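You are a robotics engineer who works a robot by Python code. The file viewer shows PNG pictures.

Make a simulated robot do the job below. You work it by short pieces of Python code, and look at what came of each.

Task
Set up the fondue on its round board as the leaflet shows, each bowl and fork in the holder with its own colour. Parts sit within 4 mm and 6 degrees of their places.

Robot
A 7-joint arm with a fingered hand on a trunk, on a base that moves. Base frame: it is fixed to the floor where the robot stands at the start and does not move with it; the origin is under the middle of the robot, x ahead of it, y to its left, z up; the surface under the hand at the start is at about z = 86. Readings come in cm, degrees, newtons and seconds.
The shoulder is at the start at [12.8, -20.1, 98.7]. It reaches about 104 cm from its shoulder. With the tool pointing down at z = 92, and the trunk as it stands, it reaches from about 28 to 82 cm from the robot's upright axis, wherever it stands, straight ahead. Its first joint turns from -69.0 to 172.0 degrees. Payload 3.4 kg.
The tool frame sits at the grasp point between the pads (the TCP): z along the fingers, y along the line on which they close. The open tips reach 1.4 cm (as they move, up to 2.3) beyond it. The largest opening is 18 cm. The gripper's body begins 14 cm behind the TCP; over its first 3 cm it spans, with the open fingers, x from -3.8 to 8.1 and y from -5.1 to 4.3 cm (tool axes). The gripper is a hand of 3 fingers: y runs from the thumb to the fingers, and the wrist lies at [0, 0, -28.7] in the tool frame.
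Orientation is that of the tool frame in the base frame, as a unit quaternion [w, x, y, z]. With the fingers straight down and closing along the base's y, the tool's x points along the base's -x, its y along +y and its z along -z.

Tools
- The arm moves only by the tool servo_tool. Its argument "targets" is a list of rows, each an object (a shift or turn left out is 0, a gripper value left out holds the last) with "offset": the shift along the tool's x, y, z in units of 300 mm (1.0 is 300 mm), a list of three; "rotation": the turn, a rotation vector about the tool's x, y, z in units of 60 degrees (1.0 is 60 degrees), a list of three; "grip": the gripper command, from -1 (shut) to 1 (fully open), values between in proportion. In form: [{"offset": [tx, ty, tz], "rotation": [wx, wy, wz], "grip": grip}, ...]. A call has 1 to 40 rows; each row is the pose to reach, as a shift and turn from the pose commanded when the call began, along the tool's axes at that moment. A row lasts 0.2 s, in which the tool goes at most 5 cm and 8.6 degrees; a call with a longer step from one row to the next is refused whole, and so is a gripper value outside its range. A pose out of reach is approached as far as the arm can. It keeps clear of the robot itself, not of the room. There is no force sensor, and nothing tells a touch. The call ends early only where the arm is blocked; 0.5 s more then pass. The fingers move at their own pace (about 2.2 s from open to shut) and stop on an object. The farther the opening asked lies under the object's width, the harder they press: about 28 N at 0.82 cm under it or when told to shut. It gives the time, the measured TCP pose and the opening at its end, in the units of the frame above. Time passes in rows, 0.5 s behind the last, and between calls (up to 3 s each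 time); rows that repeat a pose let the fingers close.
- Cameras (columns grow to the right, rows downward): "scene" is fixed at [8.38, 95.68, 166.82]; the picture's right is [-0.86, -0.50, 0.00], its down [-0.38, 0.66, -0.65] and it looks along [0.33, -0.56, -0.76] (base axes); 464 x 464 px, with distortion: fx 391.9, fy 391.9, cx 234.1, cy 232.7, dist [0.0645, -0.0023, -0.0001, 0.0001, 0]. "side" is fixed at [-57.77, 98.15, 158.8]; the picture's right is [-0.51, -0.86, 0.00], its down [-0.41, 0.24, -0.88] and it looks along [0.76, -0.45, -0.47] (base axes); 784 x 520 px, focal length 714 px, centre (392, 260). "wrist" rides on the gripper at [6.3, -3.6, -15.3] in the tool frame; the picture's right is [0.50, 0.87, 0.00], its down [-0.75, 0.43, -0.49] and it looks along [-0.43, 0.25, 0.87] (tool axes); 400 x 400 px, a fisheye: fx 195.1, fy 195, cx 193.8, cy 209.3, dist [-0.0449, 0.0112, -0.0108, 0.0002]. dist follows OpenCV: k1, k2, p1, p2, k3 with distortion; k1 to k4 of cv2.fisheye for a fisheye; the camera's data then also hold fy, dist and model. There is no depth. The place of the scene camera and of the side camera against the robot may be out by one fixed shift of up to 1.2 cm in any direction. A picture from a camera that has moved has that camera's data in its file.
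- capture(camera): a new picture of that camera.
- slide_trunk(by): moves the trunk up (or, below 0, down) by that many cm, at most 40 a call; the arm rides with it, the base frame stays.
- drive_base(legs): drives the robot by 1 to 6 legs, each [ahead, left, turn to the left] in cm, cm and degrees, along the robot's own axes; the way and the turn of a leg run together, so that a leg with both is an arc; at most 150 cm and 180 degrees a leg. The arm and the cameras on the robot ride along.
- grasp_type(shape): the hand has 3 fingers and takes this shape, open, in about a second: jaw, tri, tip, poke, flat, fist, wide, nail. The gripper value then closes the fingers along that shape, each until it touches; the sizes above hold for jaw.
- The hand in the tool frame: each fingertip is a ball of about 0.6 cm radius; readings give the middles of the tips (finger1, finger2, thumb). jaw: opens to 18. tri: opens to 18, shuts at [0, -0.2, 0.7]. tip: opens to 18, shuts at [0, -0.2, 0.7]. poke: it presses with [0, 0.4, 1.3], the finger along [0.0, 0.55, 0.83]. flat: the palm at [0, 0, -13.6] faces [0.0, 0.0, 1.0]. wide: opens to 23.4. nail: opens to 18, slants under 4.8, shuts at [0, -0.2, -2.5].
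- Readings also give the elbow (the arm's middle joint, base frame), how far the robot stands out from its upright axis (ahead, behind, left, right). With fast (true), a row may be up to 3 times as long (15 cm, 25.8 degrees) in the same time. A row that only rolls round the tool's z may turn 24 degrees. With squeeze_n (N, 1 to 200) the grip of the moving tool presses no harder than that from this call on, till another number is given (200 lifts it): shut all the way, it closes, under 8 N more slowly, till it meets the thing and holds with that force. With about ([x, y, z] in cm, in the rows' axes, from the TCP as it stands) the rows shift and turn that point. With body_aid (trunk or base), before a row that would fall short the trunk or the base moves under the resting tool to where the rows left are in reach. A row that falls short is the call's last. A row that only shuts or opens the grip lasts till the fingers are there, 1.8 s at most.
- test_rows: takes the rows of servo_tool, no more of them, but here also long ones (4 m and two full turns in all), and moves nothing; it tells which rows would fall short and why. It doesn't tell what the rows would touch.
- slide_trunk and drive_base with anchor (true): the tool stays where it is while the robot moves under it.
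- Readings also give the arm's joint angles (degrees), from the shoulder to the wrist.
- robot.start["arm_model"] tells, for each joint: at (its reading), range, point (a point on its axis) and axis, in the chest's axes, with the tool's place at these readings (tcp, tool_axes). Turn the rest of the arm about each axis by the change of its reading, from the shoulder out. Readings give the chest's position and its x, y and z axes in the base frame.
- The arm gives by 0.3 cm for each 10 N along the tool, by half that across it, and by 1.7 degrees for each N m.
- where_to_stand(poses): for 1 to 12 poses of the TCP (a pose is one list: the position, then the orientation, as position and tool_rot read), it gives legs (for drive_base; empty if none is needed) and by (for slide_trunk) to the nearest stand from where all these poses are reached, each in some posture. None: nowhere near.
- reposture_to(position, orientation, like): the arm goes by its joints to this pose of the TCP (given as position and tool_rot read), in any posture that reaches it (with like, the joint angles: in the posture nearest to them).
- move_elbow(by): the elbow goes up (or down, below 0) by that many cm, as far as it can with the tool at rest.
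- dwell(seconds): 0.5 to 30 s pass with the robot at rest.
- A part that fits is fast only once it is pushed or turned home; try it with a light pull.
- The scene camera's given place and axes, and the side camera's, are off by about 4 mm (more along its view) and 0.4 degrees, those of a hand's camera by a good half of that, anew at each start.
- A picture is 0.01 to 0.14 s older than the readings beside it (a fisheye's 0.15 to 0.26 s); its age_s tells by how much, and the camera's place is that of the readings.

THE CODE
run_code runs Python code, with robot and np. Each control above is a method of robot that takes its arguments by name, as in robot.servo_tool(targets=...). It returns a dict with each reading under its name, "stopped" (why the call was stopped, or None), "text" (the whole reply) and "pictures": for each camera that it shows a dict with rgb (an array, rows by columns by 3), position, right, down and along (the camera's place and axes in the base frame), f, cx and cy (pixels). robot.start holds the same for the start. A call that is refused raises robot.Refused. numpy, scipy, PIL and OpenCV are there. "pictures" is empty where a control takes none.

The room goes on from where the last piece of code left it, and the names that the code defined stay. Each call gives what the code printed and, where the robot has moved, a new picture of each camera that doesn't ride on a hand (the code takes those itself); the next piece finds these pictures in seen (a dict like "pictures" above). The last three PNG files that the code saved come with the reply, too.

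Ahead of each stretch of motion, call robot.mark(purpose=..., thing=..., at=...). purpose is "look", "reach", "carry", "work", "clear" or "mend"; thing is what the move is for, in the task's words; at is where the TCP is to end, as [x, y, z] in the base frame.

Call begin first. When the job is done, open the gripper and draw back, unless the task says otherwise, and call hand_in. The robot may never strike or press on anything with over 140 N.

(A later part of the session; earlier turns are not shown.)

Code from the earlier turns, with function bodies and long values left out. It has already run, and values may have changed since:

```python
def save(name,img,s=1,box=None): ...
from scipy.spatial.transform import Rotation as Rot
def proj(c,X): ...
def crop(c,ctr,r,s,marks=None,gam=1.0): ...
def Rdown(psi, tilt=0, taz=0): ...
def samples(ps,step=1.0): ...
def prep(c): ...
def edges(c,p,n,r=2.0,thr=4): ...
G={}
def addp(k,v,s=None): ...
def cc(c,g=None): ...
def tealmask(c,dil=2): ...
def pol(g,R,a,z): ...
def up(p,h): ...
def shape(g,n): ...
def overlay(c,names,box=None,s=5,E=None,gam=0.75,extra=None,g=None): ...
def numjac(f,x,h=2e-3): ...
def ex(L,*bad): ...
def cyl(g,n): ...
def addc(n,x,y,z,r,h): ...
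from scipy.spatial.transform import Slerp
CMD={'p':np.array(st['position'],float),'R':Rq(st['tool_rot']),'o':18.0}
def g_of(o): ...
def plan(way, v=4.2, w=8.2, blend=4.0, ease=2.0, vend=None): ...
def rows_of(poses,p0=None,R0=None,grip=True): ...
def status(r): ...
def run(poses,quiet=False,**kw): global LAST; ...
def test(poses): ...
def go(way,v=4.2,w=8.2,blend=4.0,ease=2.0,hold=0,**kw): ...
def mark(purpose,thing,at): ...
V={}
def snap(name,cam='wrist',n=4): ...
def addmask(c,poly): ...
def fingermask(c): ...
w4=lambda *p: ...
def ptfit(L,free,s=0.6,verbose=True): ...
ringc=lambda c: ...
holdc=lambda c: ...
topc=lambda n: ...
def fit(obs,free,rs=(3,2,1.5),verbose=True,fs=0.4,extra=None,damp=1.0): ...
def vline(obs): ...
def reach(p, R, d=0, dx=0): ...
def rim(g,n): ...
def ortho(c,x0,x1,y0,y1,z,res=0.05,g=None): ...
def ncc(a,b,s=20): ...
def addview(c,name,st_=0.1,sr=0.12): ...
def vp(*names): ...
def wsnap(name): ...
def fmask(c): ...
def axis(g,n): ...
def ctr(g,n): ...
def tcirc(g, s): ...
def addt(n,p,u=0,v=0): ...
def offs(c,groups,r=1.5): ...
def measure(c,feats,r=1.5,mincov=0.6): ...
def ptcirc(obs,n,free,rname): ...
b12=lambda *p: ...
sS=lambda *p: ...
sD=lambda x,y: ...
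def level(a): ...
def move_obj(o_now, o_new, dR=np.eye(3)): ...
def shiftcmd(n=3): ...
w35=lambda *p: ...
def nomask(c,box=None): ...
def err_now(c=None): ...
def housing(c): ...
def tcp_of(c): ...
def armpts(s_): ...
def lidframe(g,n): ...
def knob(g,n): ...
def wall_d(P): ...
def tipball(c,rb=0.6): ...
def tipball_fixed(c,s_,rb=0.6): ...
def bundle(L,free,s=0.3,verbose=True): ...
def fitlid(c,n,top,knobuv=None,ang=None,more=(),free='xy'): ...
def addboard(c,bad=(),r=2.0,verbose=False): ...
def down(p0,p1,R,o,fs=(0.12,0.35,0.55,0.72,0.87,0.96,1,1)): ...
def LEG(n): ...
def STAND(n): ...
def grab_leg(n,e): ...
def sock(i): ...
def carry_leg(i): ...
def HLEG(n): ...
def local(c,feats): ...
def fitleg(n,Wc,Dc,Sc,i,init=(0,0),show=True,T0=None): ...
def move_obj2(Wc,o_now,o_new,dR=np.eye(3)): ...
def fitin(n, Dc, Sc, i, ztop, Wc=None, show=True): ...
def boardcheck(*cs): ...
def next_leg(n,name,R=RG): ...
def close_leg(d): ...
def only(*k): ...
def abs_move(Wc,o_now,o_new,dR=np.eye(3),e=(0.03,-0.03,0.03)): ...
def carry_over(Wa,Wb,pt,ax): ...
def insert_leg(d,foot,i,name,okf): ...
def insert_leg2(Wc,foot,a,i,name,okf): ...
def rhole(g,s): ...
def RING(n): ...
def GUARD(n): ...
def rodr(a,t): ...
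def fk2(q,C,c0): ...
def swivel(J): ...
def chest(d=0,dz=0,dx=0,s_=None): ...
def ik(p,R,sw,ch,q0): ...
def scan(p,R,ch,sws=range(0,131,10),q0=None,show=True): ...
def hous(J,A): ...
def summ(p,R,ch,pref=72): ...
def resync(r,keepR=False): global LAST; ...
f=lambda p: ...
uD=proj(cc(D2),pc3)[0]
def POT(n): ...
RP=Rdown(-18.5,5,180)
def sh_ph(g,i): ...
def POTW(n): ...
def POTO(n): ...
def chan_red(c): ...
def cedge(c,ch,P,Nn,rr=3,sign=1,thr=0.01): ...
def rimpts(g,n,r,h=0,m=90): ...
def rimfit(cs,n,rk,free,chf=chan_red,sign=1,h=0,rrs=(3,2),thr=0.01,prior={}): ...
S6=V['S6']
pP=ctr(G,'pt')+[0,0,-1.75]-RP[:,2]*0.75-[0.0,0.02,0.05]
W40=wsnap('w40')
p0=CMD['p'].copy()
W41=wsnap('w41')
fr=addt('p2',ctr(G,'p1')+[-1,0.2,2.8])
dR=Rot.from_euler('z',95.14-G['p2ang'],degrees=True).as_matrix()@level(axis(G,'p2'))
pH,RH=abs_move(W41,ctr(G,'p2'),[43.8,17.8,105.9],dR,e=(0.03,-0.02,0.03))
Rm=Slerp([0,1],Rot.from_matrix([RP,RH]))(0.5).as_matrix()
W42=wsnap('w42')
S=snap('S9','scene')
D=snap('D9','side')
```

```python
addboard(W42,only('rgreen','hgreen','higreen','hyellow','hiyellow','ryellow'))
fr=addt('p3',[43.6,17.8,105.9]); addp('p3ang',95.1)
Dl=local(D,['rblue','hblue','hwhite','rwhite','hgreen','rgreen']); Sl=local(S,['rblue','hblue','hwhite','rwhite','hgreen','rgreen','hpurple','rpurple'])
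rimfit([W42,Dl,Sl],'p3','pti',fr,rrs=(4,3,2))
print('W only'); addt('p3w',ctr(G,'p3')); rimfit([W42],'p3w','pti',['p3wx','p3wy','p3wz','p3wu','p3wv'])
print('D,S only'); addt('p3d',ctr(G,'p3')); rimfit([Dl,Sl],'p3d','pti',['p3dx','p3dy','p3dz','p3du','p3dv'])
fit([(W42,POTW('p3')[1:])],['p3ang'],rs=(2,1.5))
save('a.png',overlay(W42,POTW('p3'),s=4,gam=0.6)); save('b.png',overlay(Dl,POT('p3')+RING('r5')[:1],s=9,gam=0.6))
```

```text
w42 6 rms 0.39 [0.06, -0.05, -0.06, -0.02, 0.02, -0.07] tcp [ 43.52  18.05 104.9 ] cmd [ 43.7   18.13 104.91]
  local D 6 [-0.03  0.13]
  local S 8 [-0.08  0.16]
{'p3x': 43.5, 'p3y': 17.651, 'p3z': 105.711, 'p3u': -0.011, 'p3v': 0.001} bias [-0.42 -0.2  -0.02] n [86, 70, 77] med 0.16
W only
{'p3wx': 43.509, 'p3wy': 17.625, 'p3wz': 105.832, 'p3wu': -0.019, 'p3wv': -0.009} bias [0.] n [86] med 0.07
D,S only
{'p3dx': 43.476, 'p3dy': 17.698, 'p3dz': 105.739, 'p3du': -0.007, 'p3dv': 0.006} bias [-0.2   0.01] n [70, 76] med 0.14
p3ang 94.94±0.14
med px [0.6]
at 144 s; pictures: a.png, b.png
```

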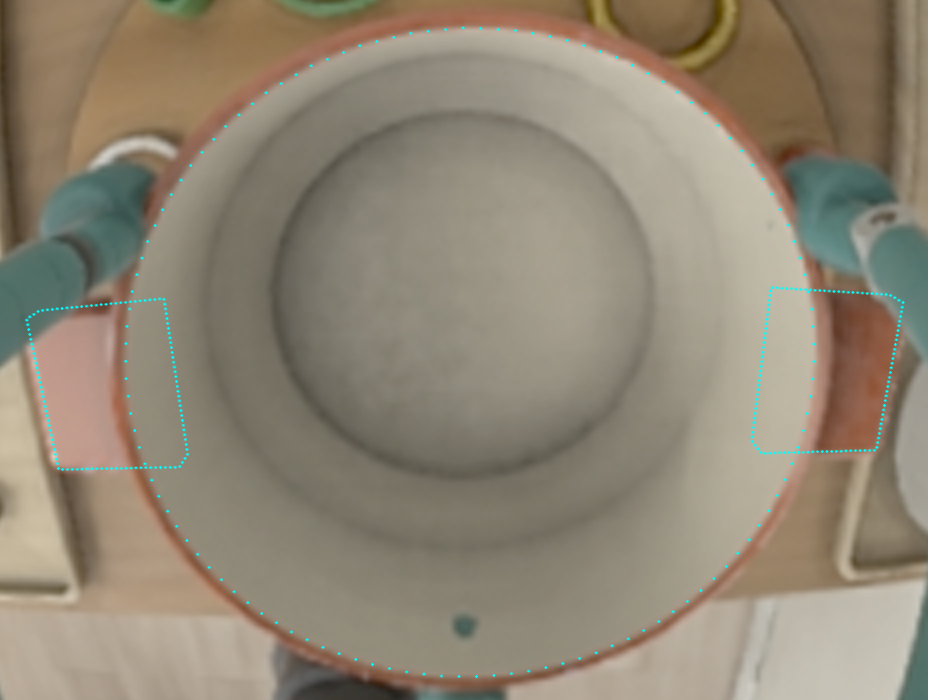

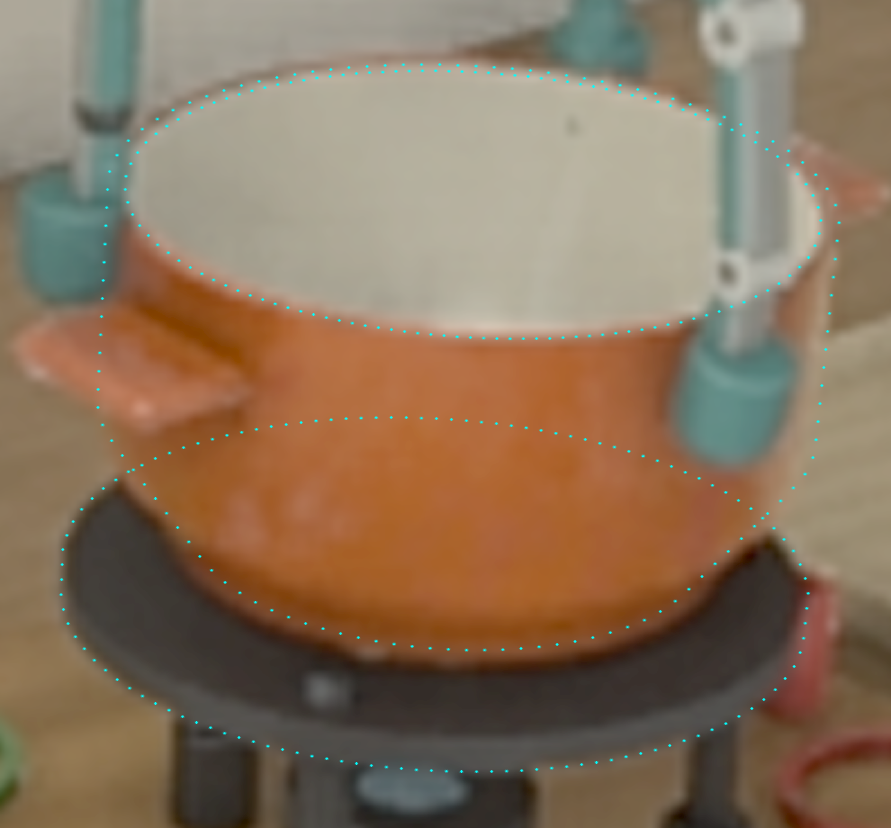

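```python
G['ptf']=6.05
dR=Rot.from_euler('z',95.14-G['p3ang'],degrees=True).as_matrix()@level(axis(G,'p3'))
p1,R1=abs_move(W42,[43.5,17.66,105.75],[43.81,17.79,104.72],dR,e=(0.0,-0.04,0.0))
print(p1,CMD['p'])
mark('carry','pot',p1)
run(down(CMD['p'],p1,R1,0.0,fs=(0.1,0.25,0.4,0.58,0.75,0.9,1,1)))
W43=wsnap('w43'); S=snap('S10','scene'); D=snap('D10','side')
addboard(W43,only('rgreen','hgreen','higreen','hyellow','hiyellow','ryellow'))
fr=addt('p4',[43.8,17.8,104.8]); addp('p4ang',95.1)
Dl=local(D,['rblue','hblue','hwhite','rwhite','hgreen','rgreen']); Sl=local(S,['rblue','hblue','hwhite','rwhite','hgreen','rgreen','hpurple','rpurple'])
rimfit([W43,Dl,Sl],'p4','pti',fr,rrs=(4,3,2))
print('W only'); addt('p3w',ctr(G,'p4')); rimfit([W43],'p3w','pti',['p3wx','p3wy','p3wz','p3wu','p3wv'])
print('D,S only'); addt('p3d',ctr(G,'p4')); rimfit([Dl,Sl],'p3d','pti',['p3dx','p3dy','p3dz','p3du','p3dv'])
fit([(W43,POTW('p4')[1:])],['p4ang'],rs=(2,1.5))
save('a.png',overlay(Sl,POT('p4')+RING('r5')[:1],s=12,gam=0.6)); save('b.png',overlay(Dl,POT('p4')+RING('r5')[:1],s=9,gam=0.6))
```

```text
[ 43.81754986  18.21883284 103.87230699] [ 43.69707559  18.12969119 104.91107315]
t 146.6 stop None pos [43.72, 18.24, 104.17] err [-0.1   0.02  0.3 ] rot err [-0.23  0.19  0.4 ] open 14.79
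   q [121.0, 35.1, -87.2, 105.5, -71.6, 100.0, 7.3] elbow [34.57, -15.08, 126.16] chest [2.28, 23.97, 113.09] tips [[7.07, 4.49, 0.81], [-6.7, 4.17, 0.79], [0.04, -7.59, 0.82]]
w43 6 rms 0.16 [0.09, -0.06, -0.1, -0.04, -0.02, -0.04] tcp [ 43.78  18.14 104.03] cmd [ 43.82  18.22 103.87]
  local D 6 [-0.04  0.14]
  local S 8 [-0.08  0.17]
{'p4x': 43.8, 'p4y': 17.717, 'p4z': 104.95, 'p4u': 0.001, 'p4v': 0.002} bias [-0.15 -0.16 -0.01] n [85, 70, 78] med 0.18
W only
{'p3wx': 43.801, 'p3wy': 17.686, 'p3wz': 105.005, 'p3wu': -0.004, 'p3wv': -0.008} bias [-0.] n [86] med 0.06
D,S only
{'p3dx': 43.789, 'p3dy': 17.726, 'p3dz': 104.957, 'p3du': 0.001, 'p3dv': 0.013} bias [-0.04  0.09] n [70, 78] med 0.21
p4ang 95.49±0.12
med px [0.69]
at 147 s; pictures: scene, side, a.png, b.png
```

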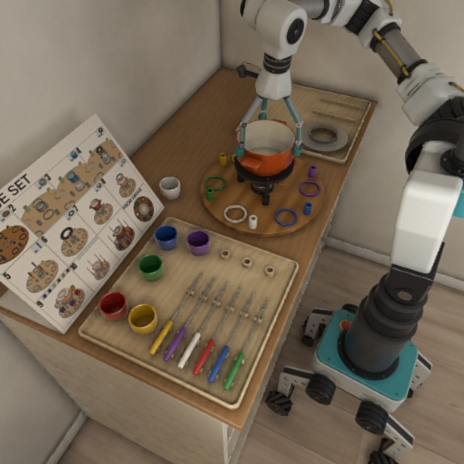

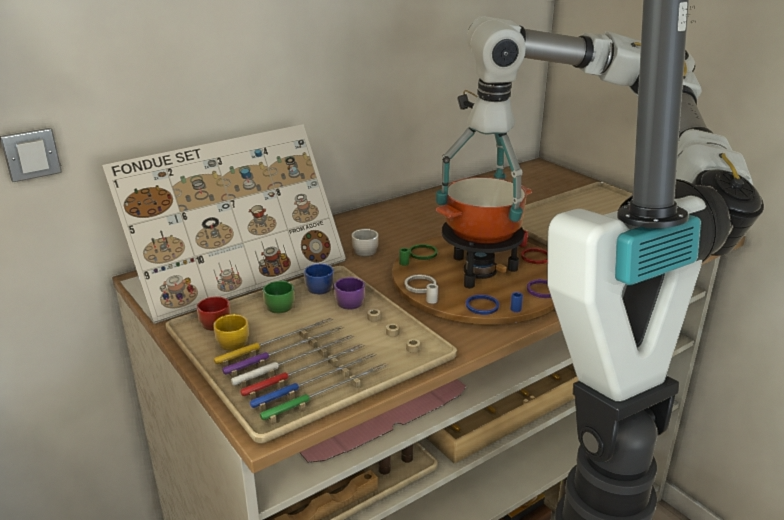

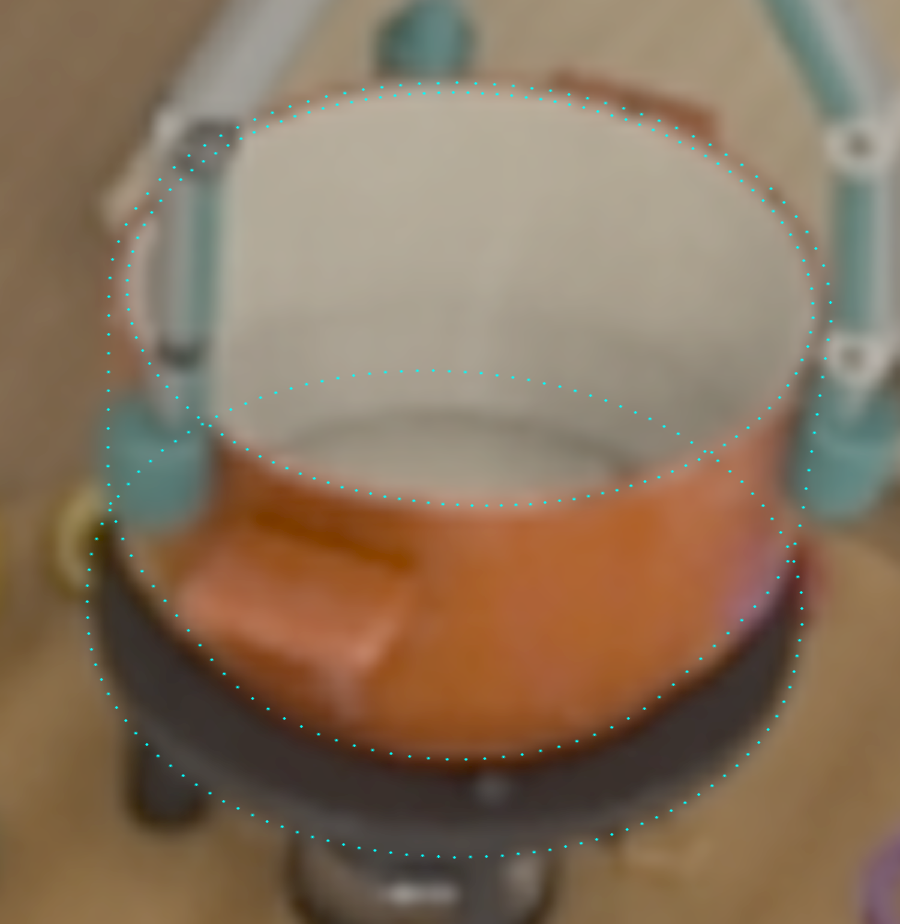

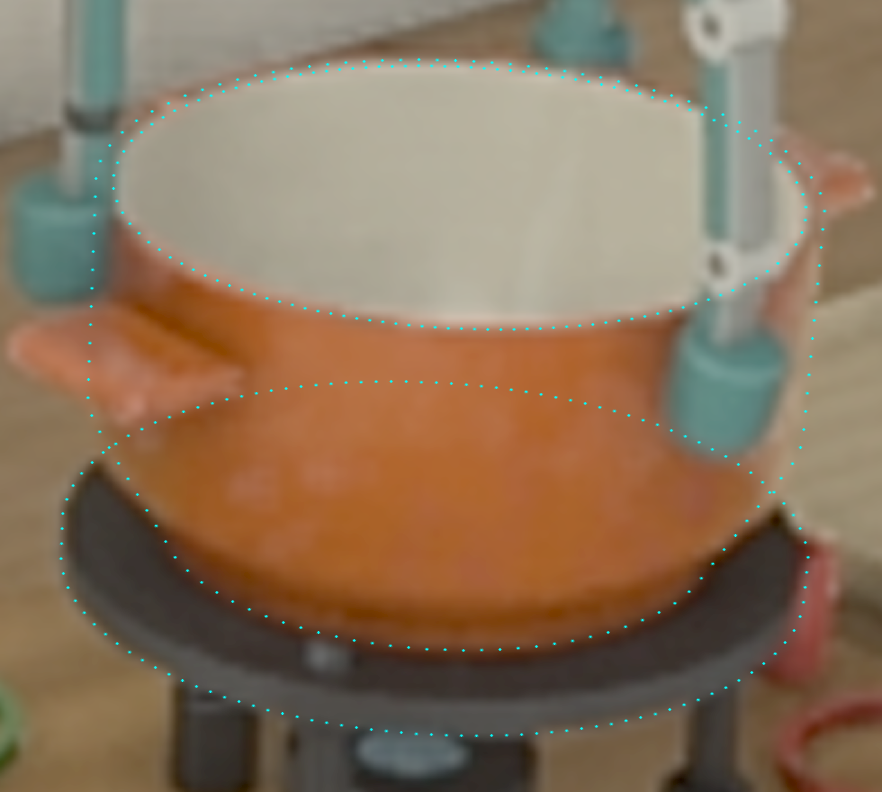

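```python
gc=ctr(G,'gd'); ims=[];lab=[]
for k,c in V.items():
    if c['kind']!='W': continue
    try: c2=cc(c)
    except Exception as e: continue
    uv=proj(c2,gc)[0]; r=np.hypot(uv[0]-200,uv[1]-200); d=np.linalg.norm(c2['position']-gc)
    if r<185 and d<45: lab.append((k,round(r),round(d))); ims.append(crop(c,uv,60,4,gam=0.7))
print(lab)
ims=ims[-6:]
while len(ims)%3: ims.append(np.zeros_like(ims[0]))
save('a.png',np.vstack([np.hstack(ims[i:i+3]) for i in range(0,len(ims),3)]))
save('b.png',np.hstack([crop(V['S6'],proj(cc(V['S6']),gc)[0],32,11,gam=0.7),crop(V['D0'],proj(cc(V['D0']),gc)[0],50,7.04,gam=0.7)]))
```

```text
[('w1', 127, 37), ('w2', 127, 37), ('w3', 153, 30), ('w4', 118, 44), ('w5', 139, 41), ('w8', 127, 44), ('w9', 135, 43), ('w16', 128, 44), ('w17', 135, 43), ('w26', 109, 39), ('w27', 113, 39), ('w28', 123, 37), ('w33', 182, 25)]
Traceback (most recent call last):
  File "code97", line 12, in <module>
    save('b.png',np.hstack([crop(V['S6'],proj(cc(V['S6']),gc)[0],32,11,gam=0.7),crop(V['D0'],proj(cc(V['D0']),gc)[0],50,7.04,gam=0.7)]))
                                                                                     ~^^^^^^
KeyError: 'D0'
at 147 s; pictures: a.png
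```

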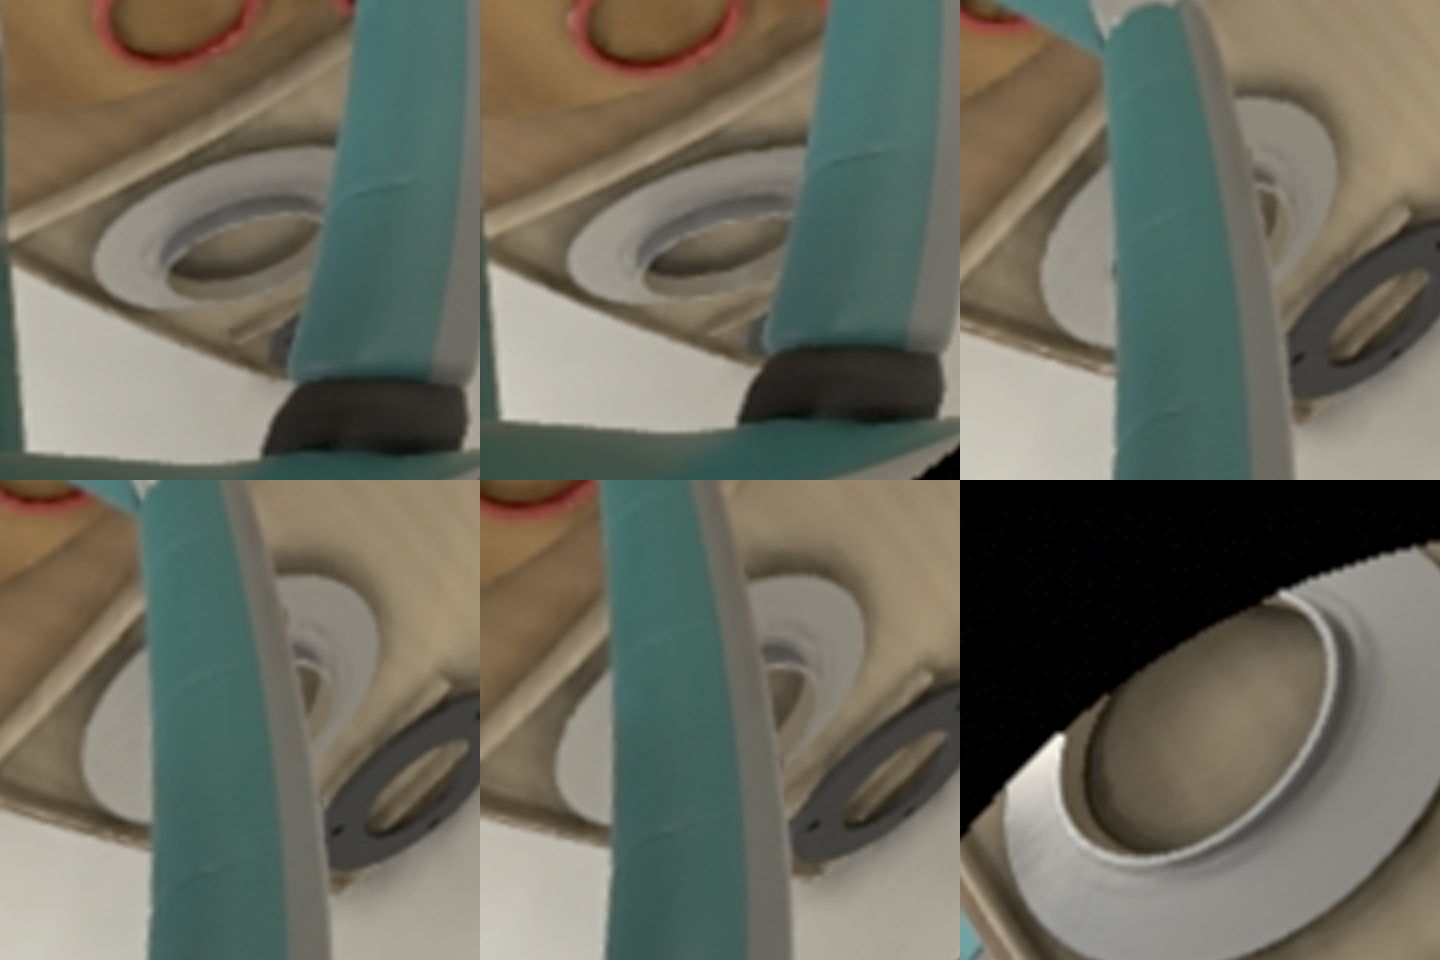

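```python
RG=Rdown(-20)
pGh=np.array([G['gdx'],G['gdy'],92.6])
print(summ(pGh,RG,chest()),'\n',summ(pGh-[0,0,3.5],RG,chest()))
p0=CMD['p'].copy(); R0=CMD['R']
ps0=[(p0,R0,18.),(p0,R0,18.),(p0+[0,0,0.5],R0,18.),(p0+[0,0,2.0],R0,18.)]
sv=dict(CMD); CMD.update(p=ps0[-1][0],o=18.)
Rm=Slerp([0,1],Rot.from_matrix([R0,RG]))(0.5).as_matrix()
ps1=plan([(p0+[0,0,6],R0,18.),((40,-4,108),Rm,14.),(pGh+[0,0,5],RG,11.5),(pGh,RG,11.5)],blend=4,ease=2)
CMD.update(sv)
assert test(ps0+ps1+[(pGh-[0,0,3.5],RG,11.5)])
mark('clear','pot',p0+[0,0,6]); run(ps0,quiet=True)
mark('reach','splash guard',pGh-[0,0,3.4]); run(ps1+ps1[-1:])
W44=wsnap('w44'); S=snap('S11','scene'); D=snap('D11','side')
save('a.png',W44['rgb'],2.2)
```

```text
sw 100..110 best 100 margin 11 q [75, 86, -52, 116, -85, 104, -40] elbow [9, -34, 112] wall: elbow 14 hous 20.6 
 none
t 152.8 stop None pos [37.53, -14.39, 92.71] err [-0.14 -0.21  0.11] rot err [ 0.23 -0.04  0.08] open 11.56
   q [113.3, 87.0, -91.6, 116.3, -83.4, 101.8, -40.2] elbow [8.96, -33.87, 114.26] chest [2.15, 23.77, 113.09] tips [[5.57, 3.15, 0.81], [-5.47, 3.19, 0.86], [-0.02, -6.38, 0.81]]
at 153 s; pictures: scene, side, a.png
```

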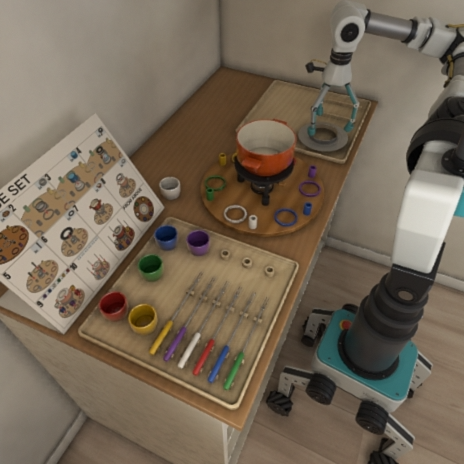

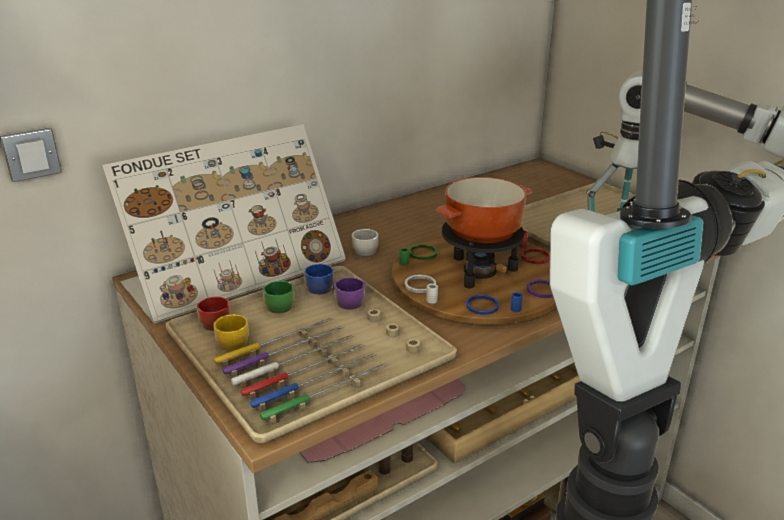

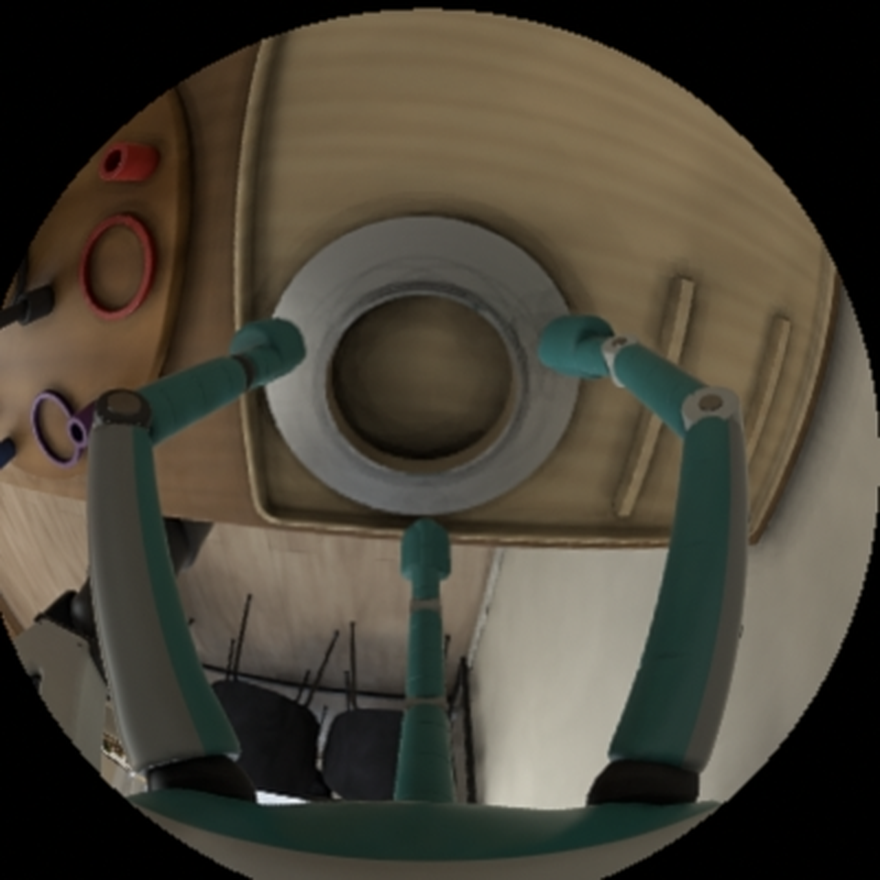

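```python
fr=addt('p5',[43.8,17.75,104.9]); addp('p5ang',95.1)
Dl=local(D,['rblue','hblue','hwhite','rwhite','hgreen','rgreen']); Sl=local(S,['rblue','hblue','hwhite','rwhite','hgreen','rgreen','hpurple','rpurple'])
rimfit([Dl,Sl],'p5','pti',fr)
addboard(W44,only('rred','hred','hired','rpurple'))
addp('gdi',4.2)
W33=V['w33'];W35=V['w35'];W34=V['w34']
def GUARD2(n): return [f't_{n}:gdo,0;gdo,-gdt',f'th_{n}:gdi,gdh']
fit([(W44,GUARD2('gd')),(W33,GUARD2('gd')),(W35,GUARD2('gd')),(S6,GUARD2('gd')[:1])],['gdx','gdy','gdz','gdo','gdi','gdh'],rs=(3,2,1.5))
N=GUARD2('gd')+['t_gd:gdc,gdh;gdc,0']
save('a.png',overlay(W44,N,s=6,gam=0.6)); u=proj(cc(W35),gc)[0].round(); save('b.png',np.hstack([overlay(W35,N,box=[0,20,125,165],s=6,gam=0.6),overlay(W33,N,box=[0,20,125,165],s=6,gam=0.6)]))
save('c.png',overlay(S6,N,s=14,gam=0.6))
```

```text
local D 6 [-0.02  0.14]
  local S 8 [-0.06  0.17]
{'p5x': 43.817, 'p5y': 17.723, 'p5z': 104.947, 'p5u': 0.003, 'p5v': 0.014} bias [-0.09  0.02] n [90, 90] med 0.13
w44 4 rms 0.43 [0.1, 0.01, 0.09, -0.03, 0.04, 0.01] tcp [ 37.61 -14.38  92.79] cmd [ 37.67 -14.18  92.6 ]
gdx 37.65±0.01; gdy -14.17±0.01; gdz 87.84±0.03; gdo 8.10±0.01; gdi 4.47±0.01; gdh 1.34±0.04
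med px [0.26, 0.27, 0.11, 0.21]
at 153 s; pictures: a.png, b.png, c.png
```

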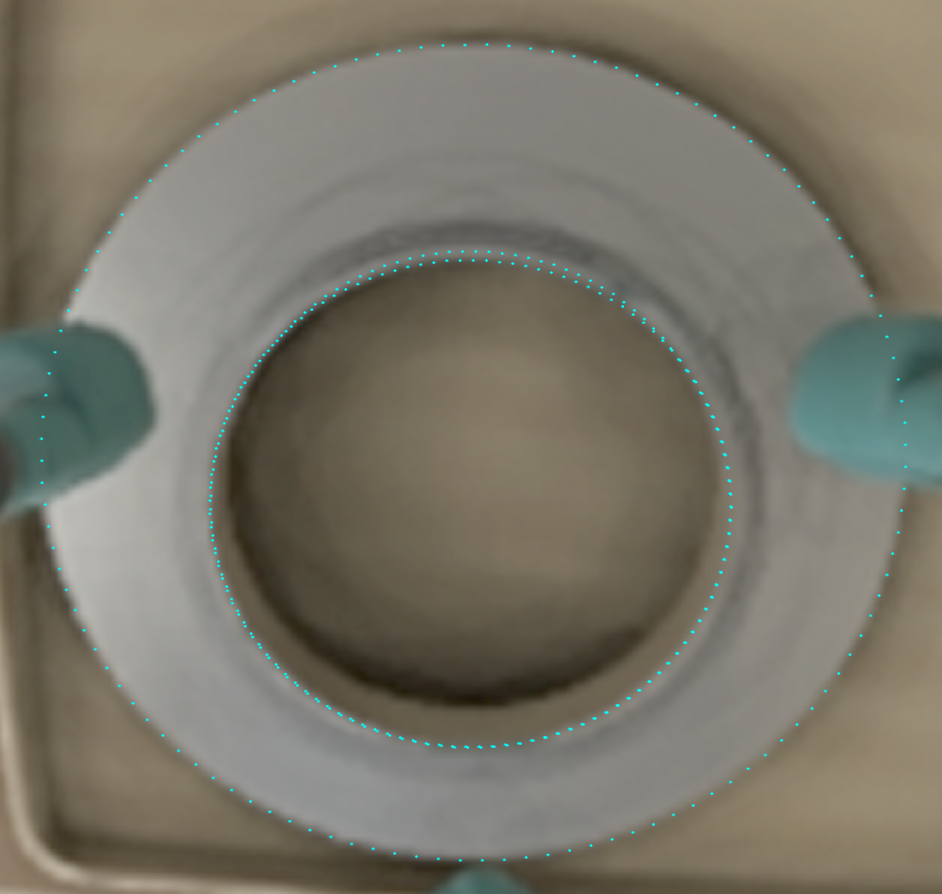

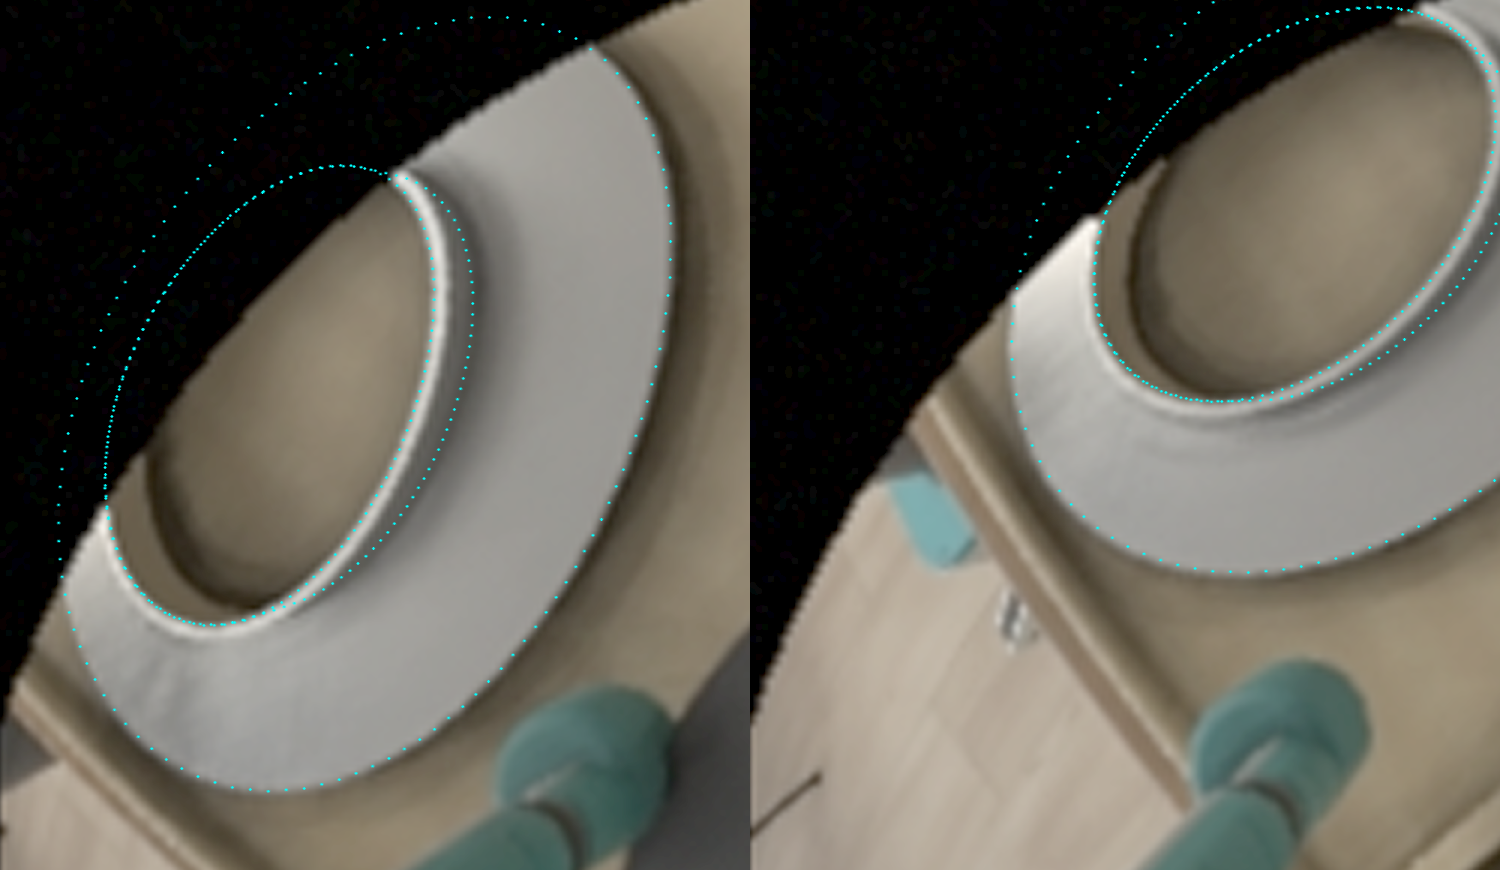

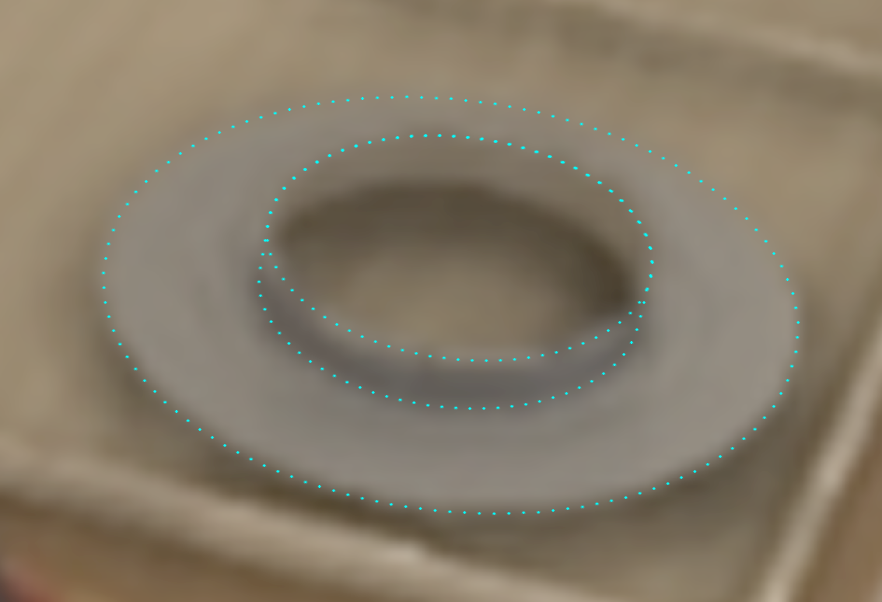

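```python
G['gdc']=4.75
pG=np.array([G['gdx']+0.03,G['gdy']+0.05,89.2])
mark('reach','splash guard',pG)
ps=down(CMD['p'],pG,RG,11.5); assert test(ps)
run(ps)
run([(pG,RG,0.0)]*2,squeeze_n=7.5)
W45=wsnap('w45'); S=snap('S12','scene')
fr=addt('g4',ctr(G,'gd')); fit([(W45,GUARD2('g4')),(S,GUARD2('g4')[:1])],fr,rs=(3,2,1.5)); print(tcp_of(W45)[0])
save('a.png',overlay(W45,GUARD2('g4'),s=5,gam=0.6))
```

```text
t 154.4 stop None pos [37.7, -14.2, 89.38] err [ 0.02 -0.08  0.18] rot err [ 0.23 -0.04 -0.04] open 11.57
   q [109.8, 87.8, -93.2, 117.2, -85.9, 97.3, -40.4] elbow [8.5, -34.15, 113.83] chest [2.13, 23.79, 113.09] tips [[5.57, 3.15, 0.81], [-5.47, 3.19, 0.86], [-0.02, -6.38, 0.81]]
t 156.3 stop None pos [37.71, -14.21, 89.35] err [ 0.03 -0.09  0.15] rot err [ 0.13  0.09 -0.04] open 8.94
   q [109.8, 87.7, -93.2, 117.2, -86.0, 97.3, -40.3] elbow [8.51, -33.96, 113.63] chest [2.15, 23.79, 113.09] tips [[4.26, 2.45, 0.72], [-4.43, 2.54, 0.64], [-0.07, -5.19, 0.76]]
g4x 37.65±0.01; g4y -14.17±0.01; g4z 87.90±0.02; g4u 0.01±0.00; g4v -0.00±0.00
med px [0.16, 0.1]
[ 37.76963874 -14.25962773  89.38876578]
at 156 s; pictures: scene, side, a.png
```

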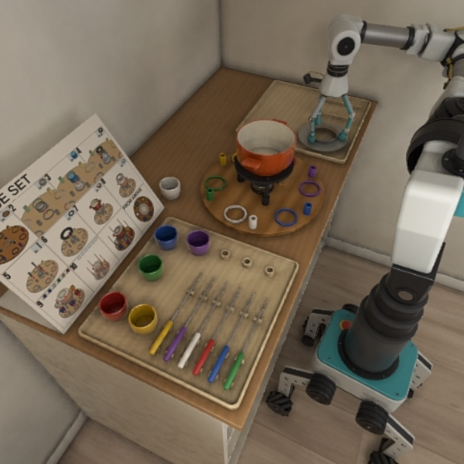

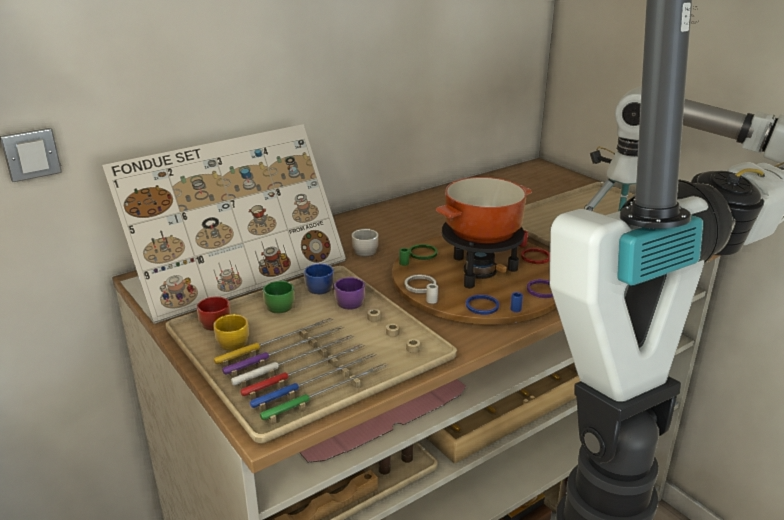

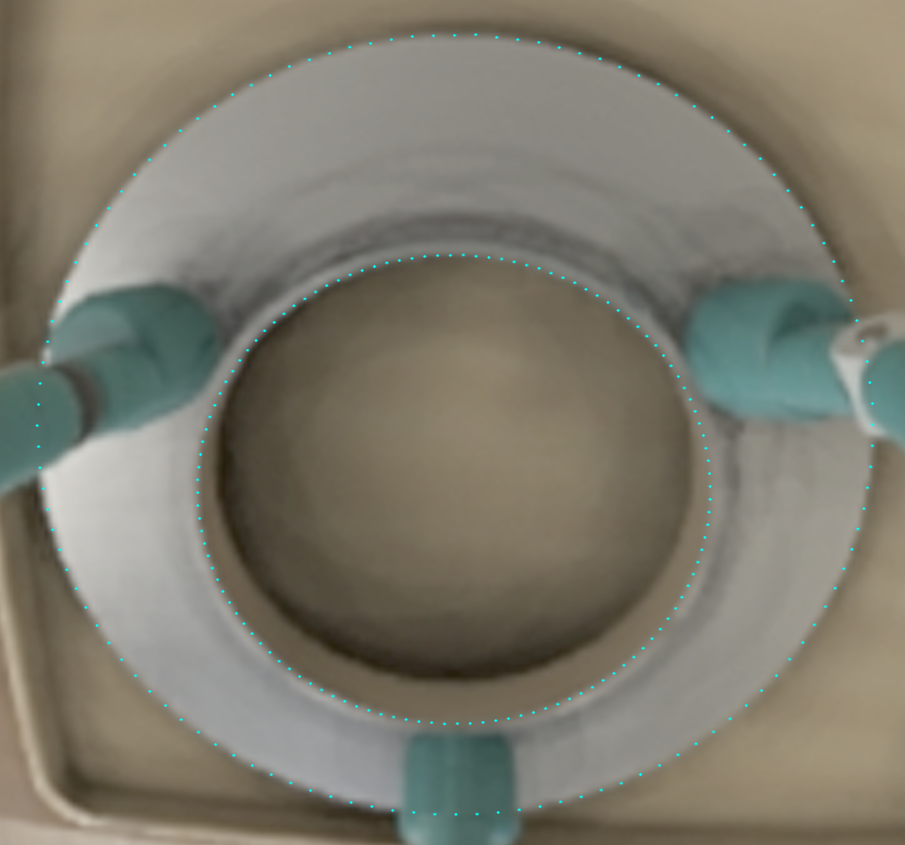

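```python
mark('carry','splash guard',(43.8,17.7,106.5))
p0=CMD['p'].copy()
run([(p0+[0,0,d],RG,0.0) for d in (0.2,0.7,1.5,2.3,2.9,3.0)],squeeze_n=9)
W46=wsnap('w46'); S=snap('S13','scene')
fr=addt('g5',ctr(G,'g4')+[0,0,2.9]); fit([(W46,GUARD2('g5')),(S,GUARD2('g5')[:1])],fr,rs=(3,2,1.5)); print(tcp_of(W46)[0])
save('a.png',overlay(W46,GUARD2('g5'),s=5,gam=0.6)); save('b.png',overlay(S,GUARD2('g5'),s=14,gam=0.6))
```

```text
t 157.8 stop None pos [37.73, -14.24, 92.38] err [ 0.05 -0.12  0.18] rot err [ 0.23 -0.04 -0.04] open 8.85
   q [111.5, 86.9, -90.3, 116.3, -83.7, 101.3, -40.1] elbow [9.09, -33.78, 114.08] chest [2.16, 23.77, 113.08] tips [[4.26, 2.45, 0.72], [-4.43, 2.54, 0.64], [-0.03, -5.1, 0.72]]
g5x 37.59±0.01; g5y -14.22±0.01; g5z 90.90±0.02; g5u 0.01±0.01; g5v -0.01±0.00
med px [0.19, 0.28]
[ 37.71759873 -14.29652258  92.3792195 ]
at 158 s; pictures: scene, side, a.png, b.png
```

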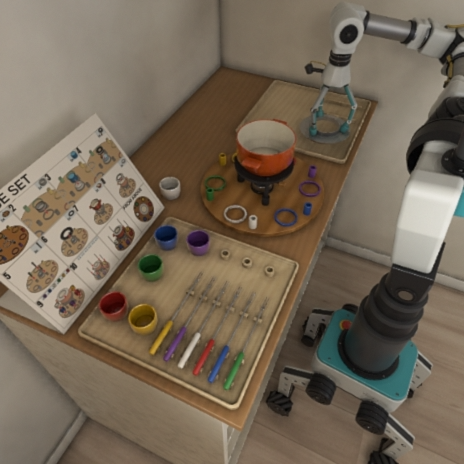

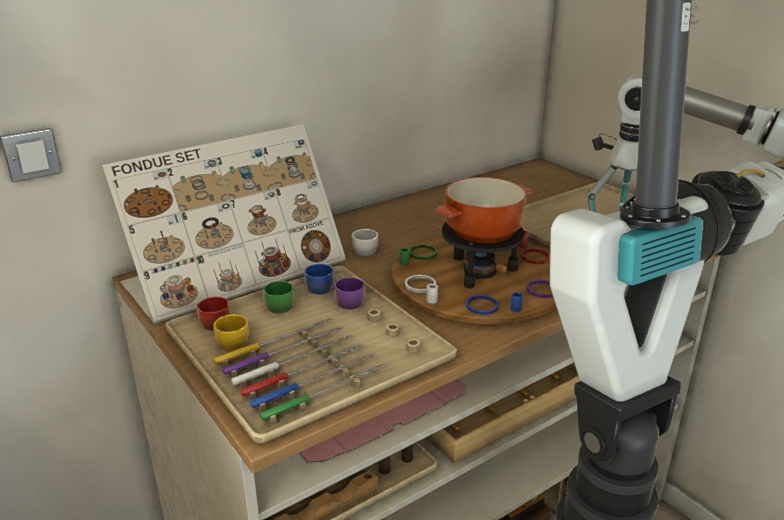

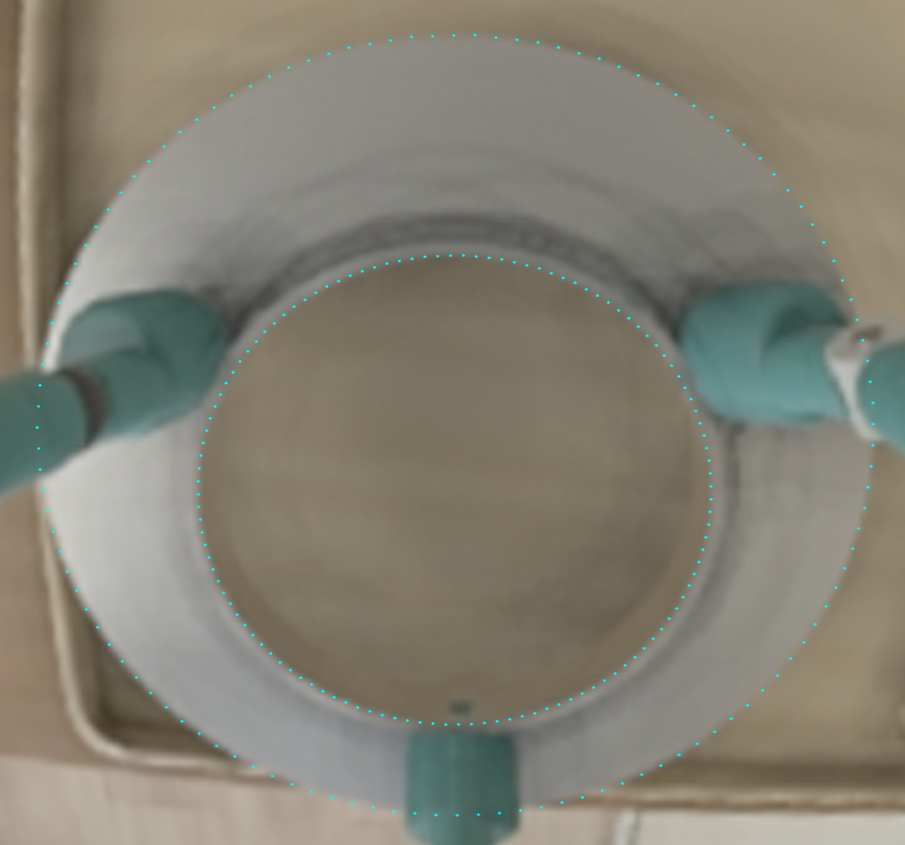

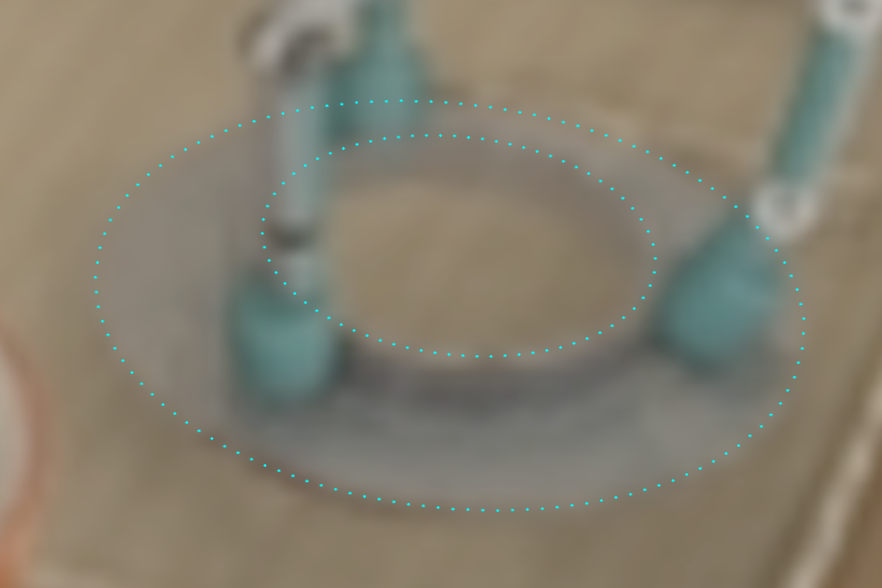

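```python
pH,RH=abs_move(W46,ctr(G,'g5'),[43.82,17.74,107.1],np.eye(3),e=(0.03,-0.0,0.03))
mark('carry','splash guard',pH)
go([((38.2,-11,106.5),RH,None),((40.5,-1,110.8),RH,None),(pH+[-0.3,-1.5,1.9],RH,None),(pH,RH,None)],v=3.8,blend=5,ease=2.5,hold=1)
W47=wsnap('w47'); S=snap('S14','scene'); D=snap('D14','side')
addboard(W47,only('rgreen','hgreen','higreen','hyellow','hiyellow','ryellow'))
Dl=local(D,['rblue','hblue','hwhite','rwhite','hgreen','rgreen']); Sl=local(S,['rblue','hblue','hwhite','rwhite','hgreen','rgreen','hpurple','rpurple'])
fr=addt('g6',tcp_of(W47)[0]+ctr(G,'g5')-tcp_of(W46)[0]); fit([(W47,GUARD2('g6')),(Sl,GUARD2('g6')[:1]),(Dl,GUARD2('g6')[:1])],fr,rs=(3,2,1.5))
save('a.png',overlay(W47,GUARD2('g6'),s=5,gam=0.6)); save('b.png',overlay(Dl,GUARD2('g6'),box=[430,140,545,250],s=9,gam=0.6))
```

```text
t 161.2 stop None pos [43.99, 17.52, 108.7] err [ 0.08 -0.14  0.16] rot err [0.02 0.11 0.08] open 8.85
   q [131.3, 35.0, -96.3, 98.7, -61.3, 98.7, -5.6] elbow [32.02, -15.23, 130.86] chest [2.26, 24.03, 113.06] tips [[4.26, 2.45, 0.72], [-4.43, 2.54, 0.64], [-0.03, -5.1, 0.72]]
w47 6 rms 0.47 [0.06, -0.22, 0.08, -0.02, -0.1, -0.16] tcp [ 44.14  17.2  108.77] cmd [ 43.91  17.66 108.54]
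  local D 6 [-0.03  0.14]
  local S 8 [-0.04  0.17]
g6x 44.00±0.01; g6y 17.30±0.01; g6z 107.25±0.02; g6u 0.01±0.00; g6v 0.00±0.00
med px [0.2, 0.52, 0.65]
at 161 s; pictures: scene, side, a.png, b.png
```

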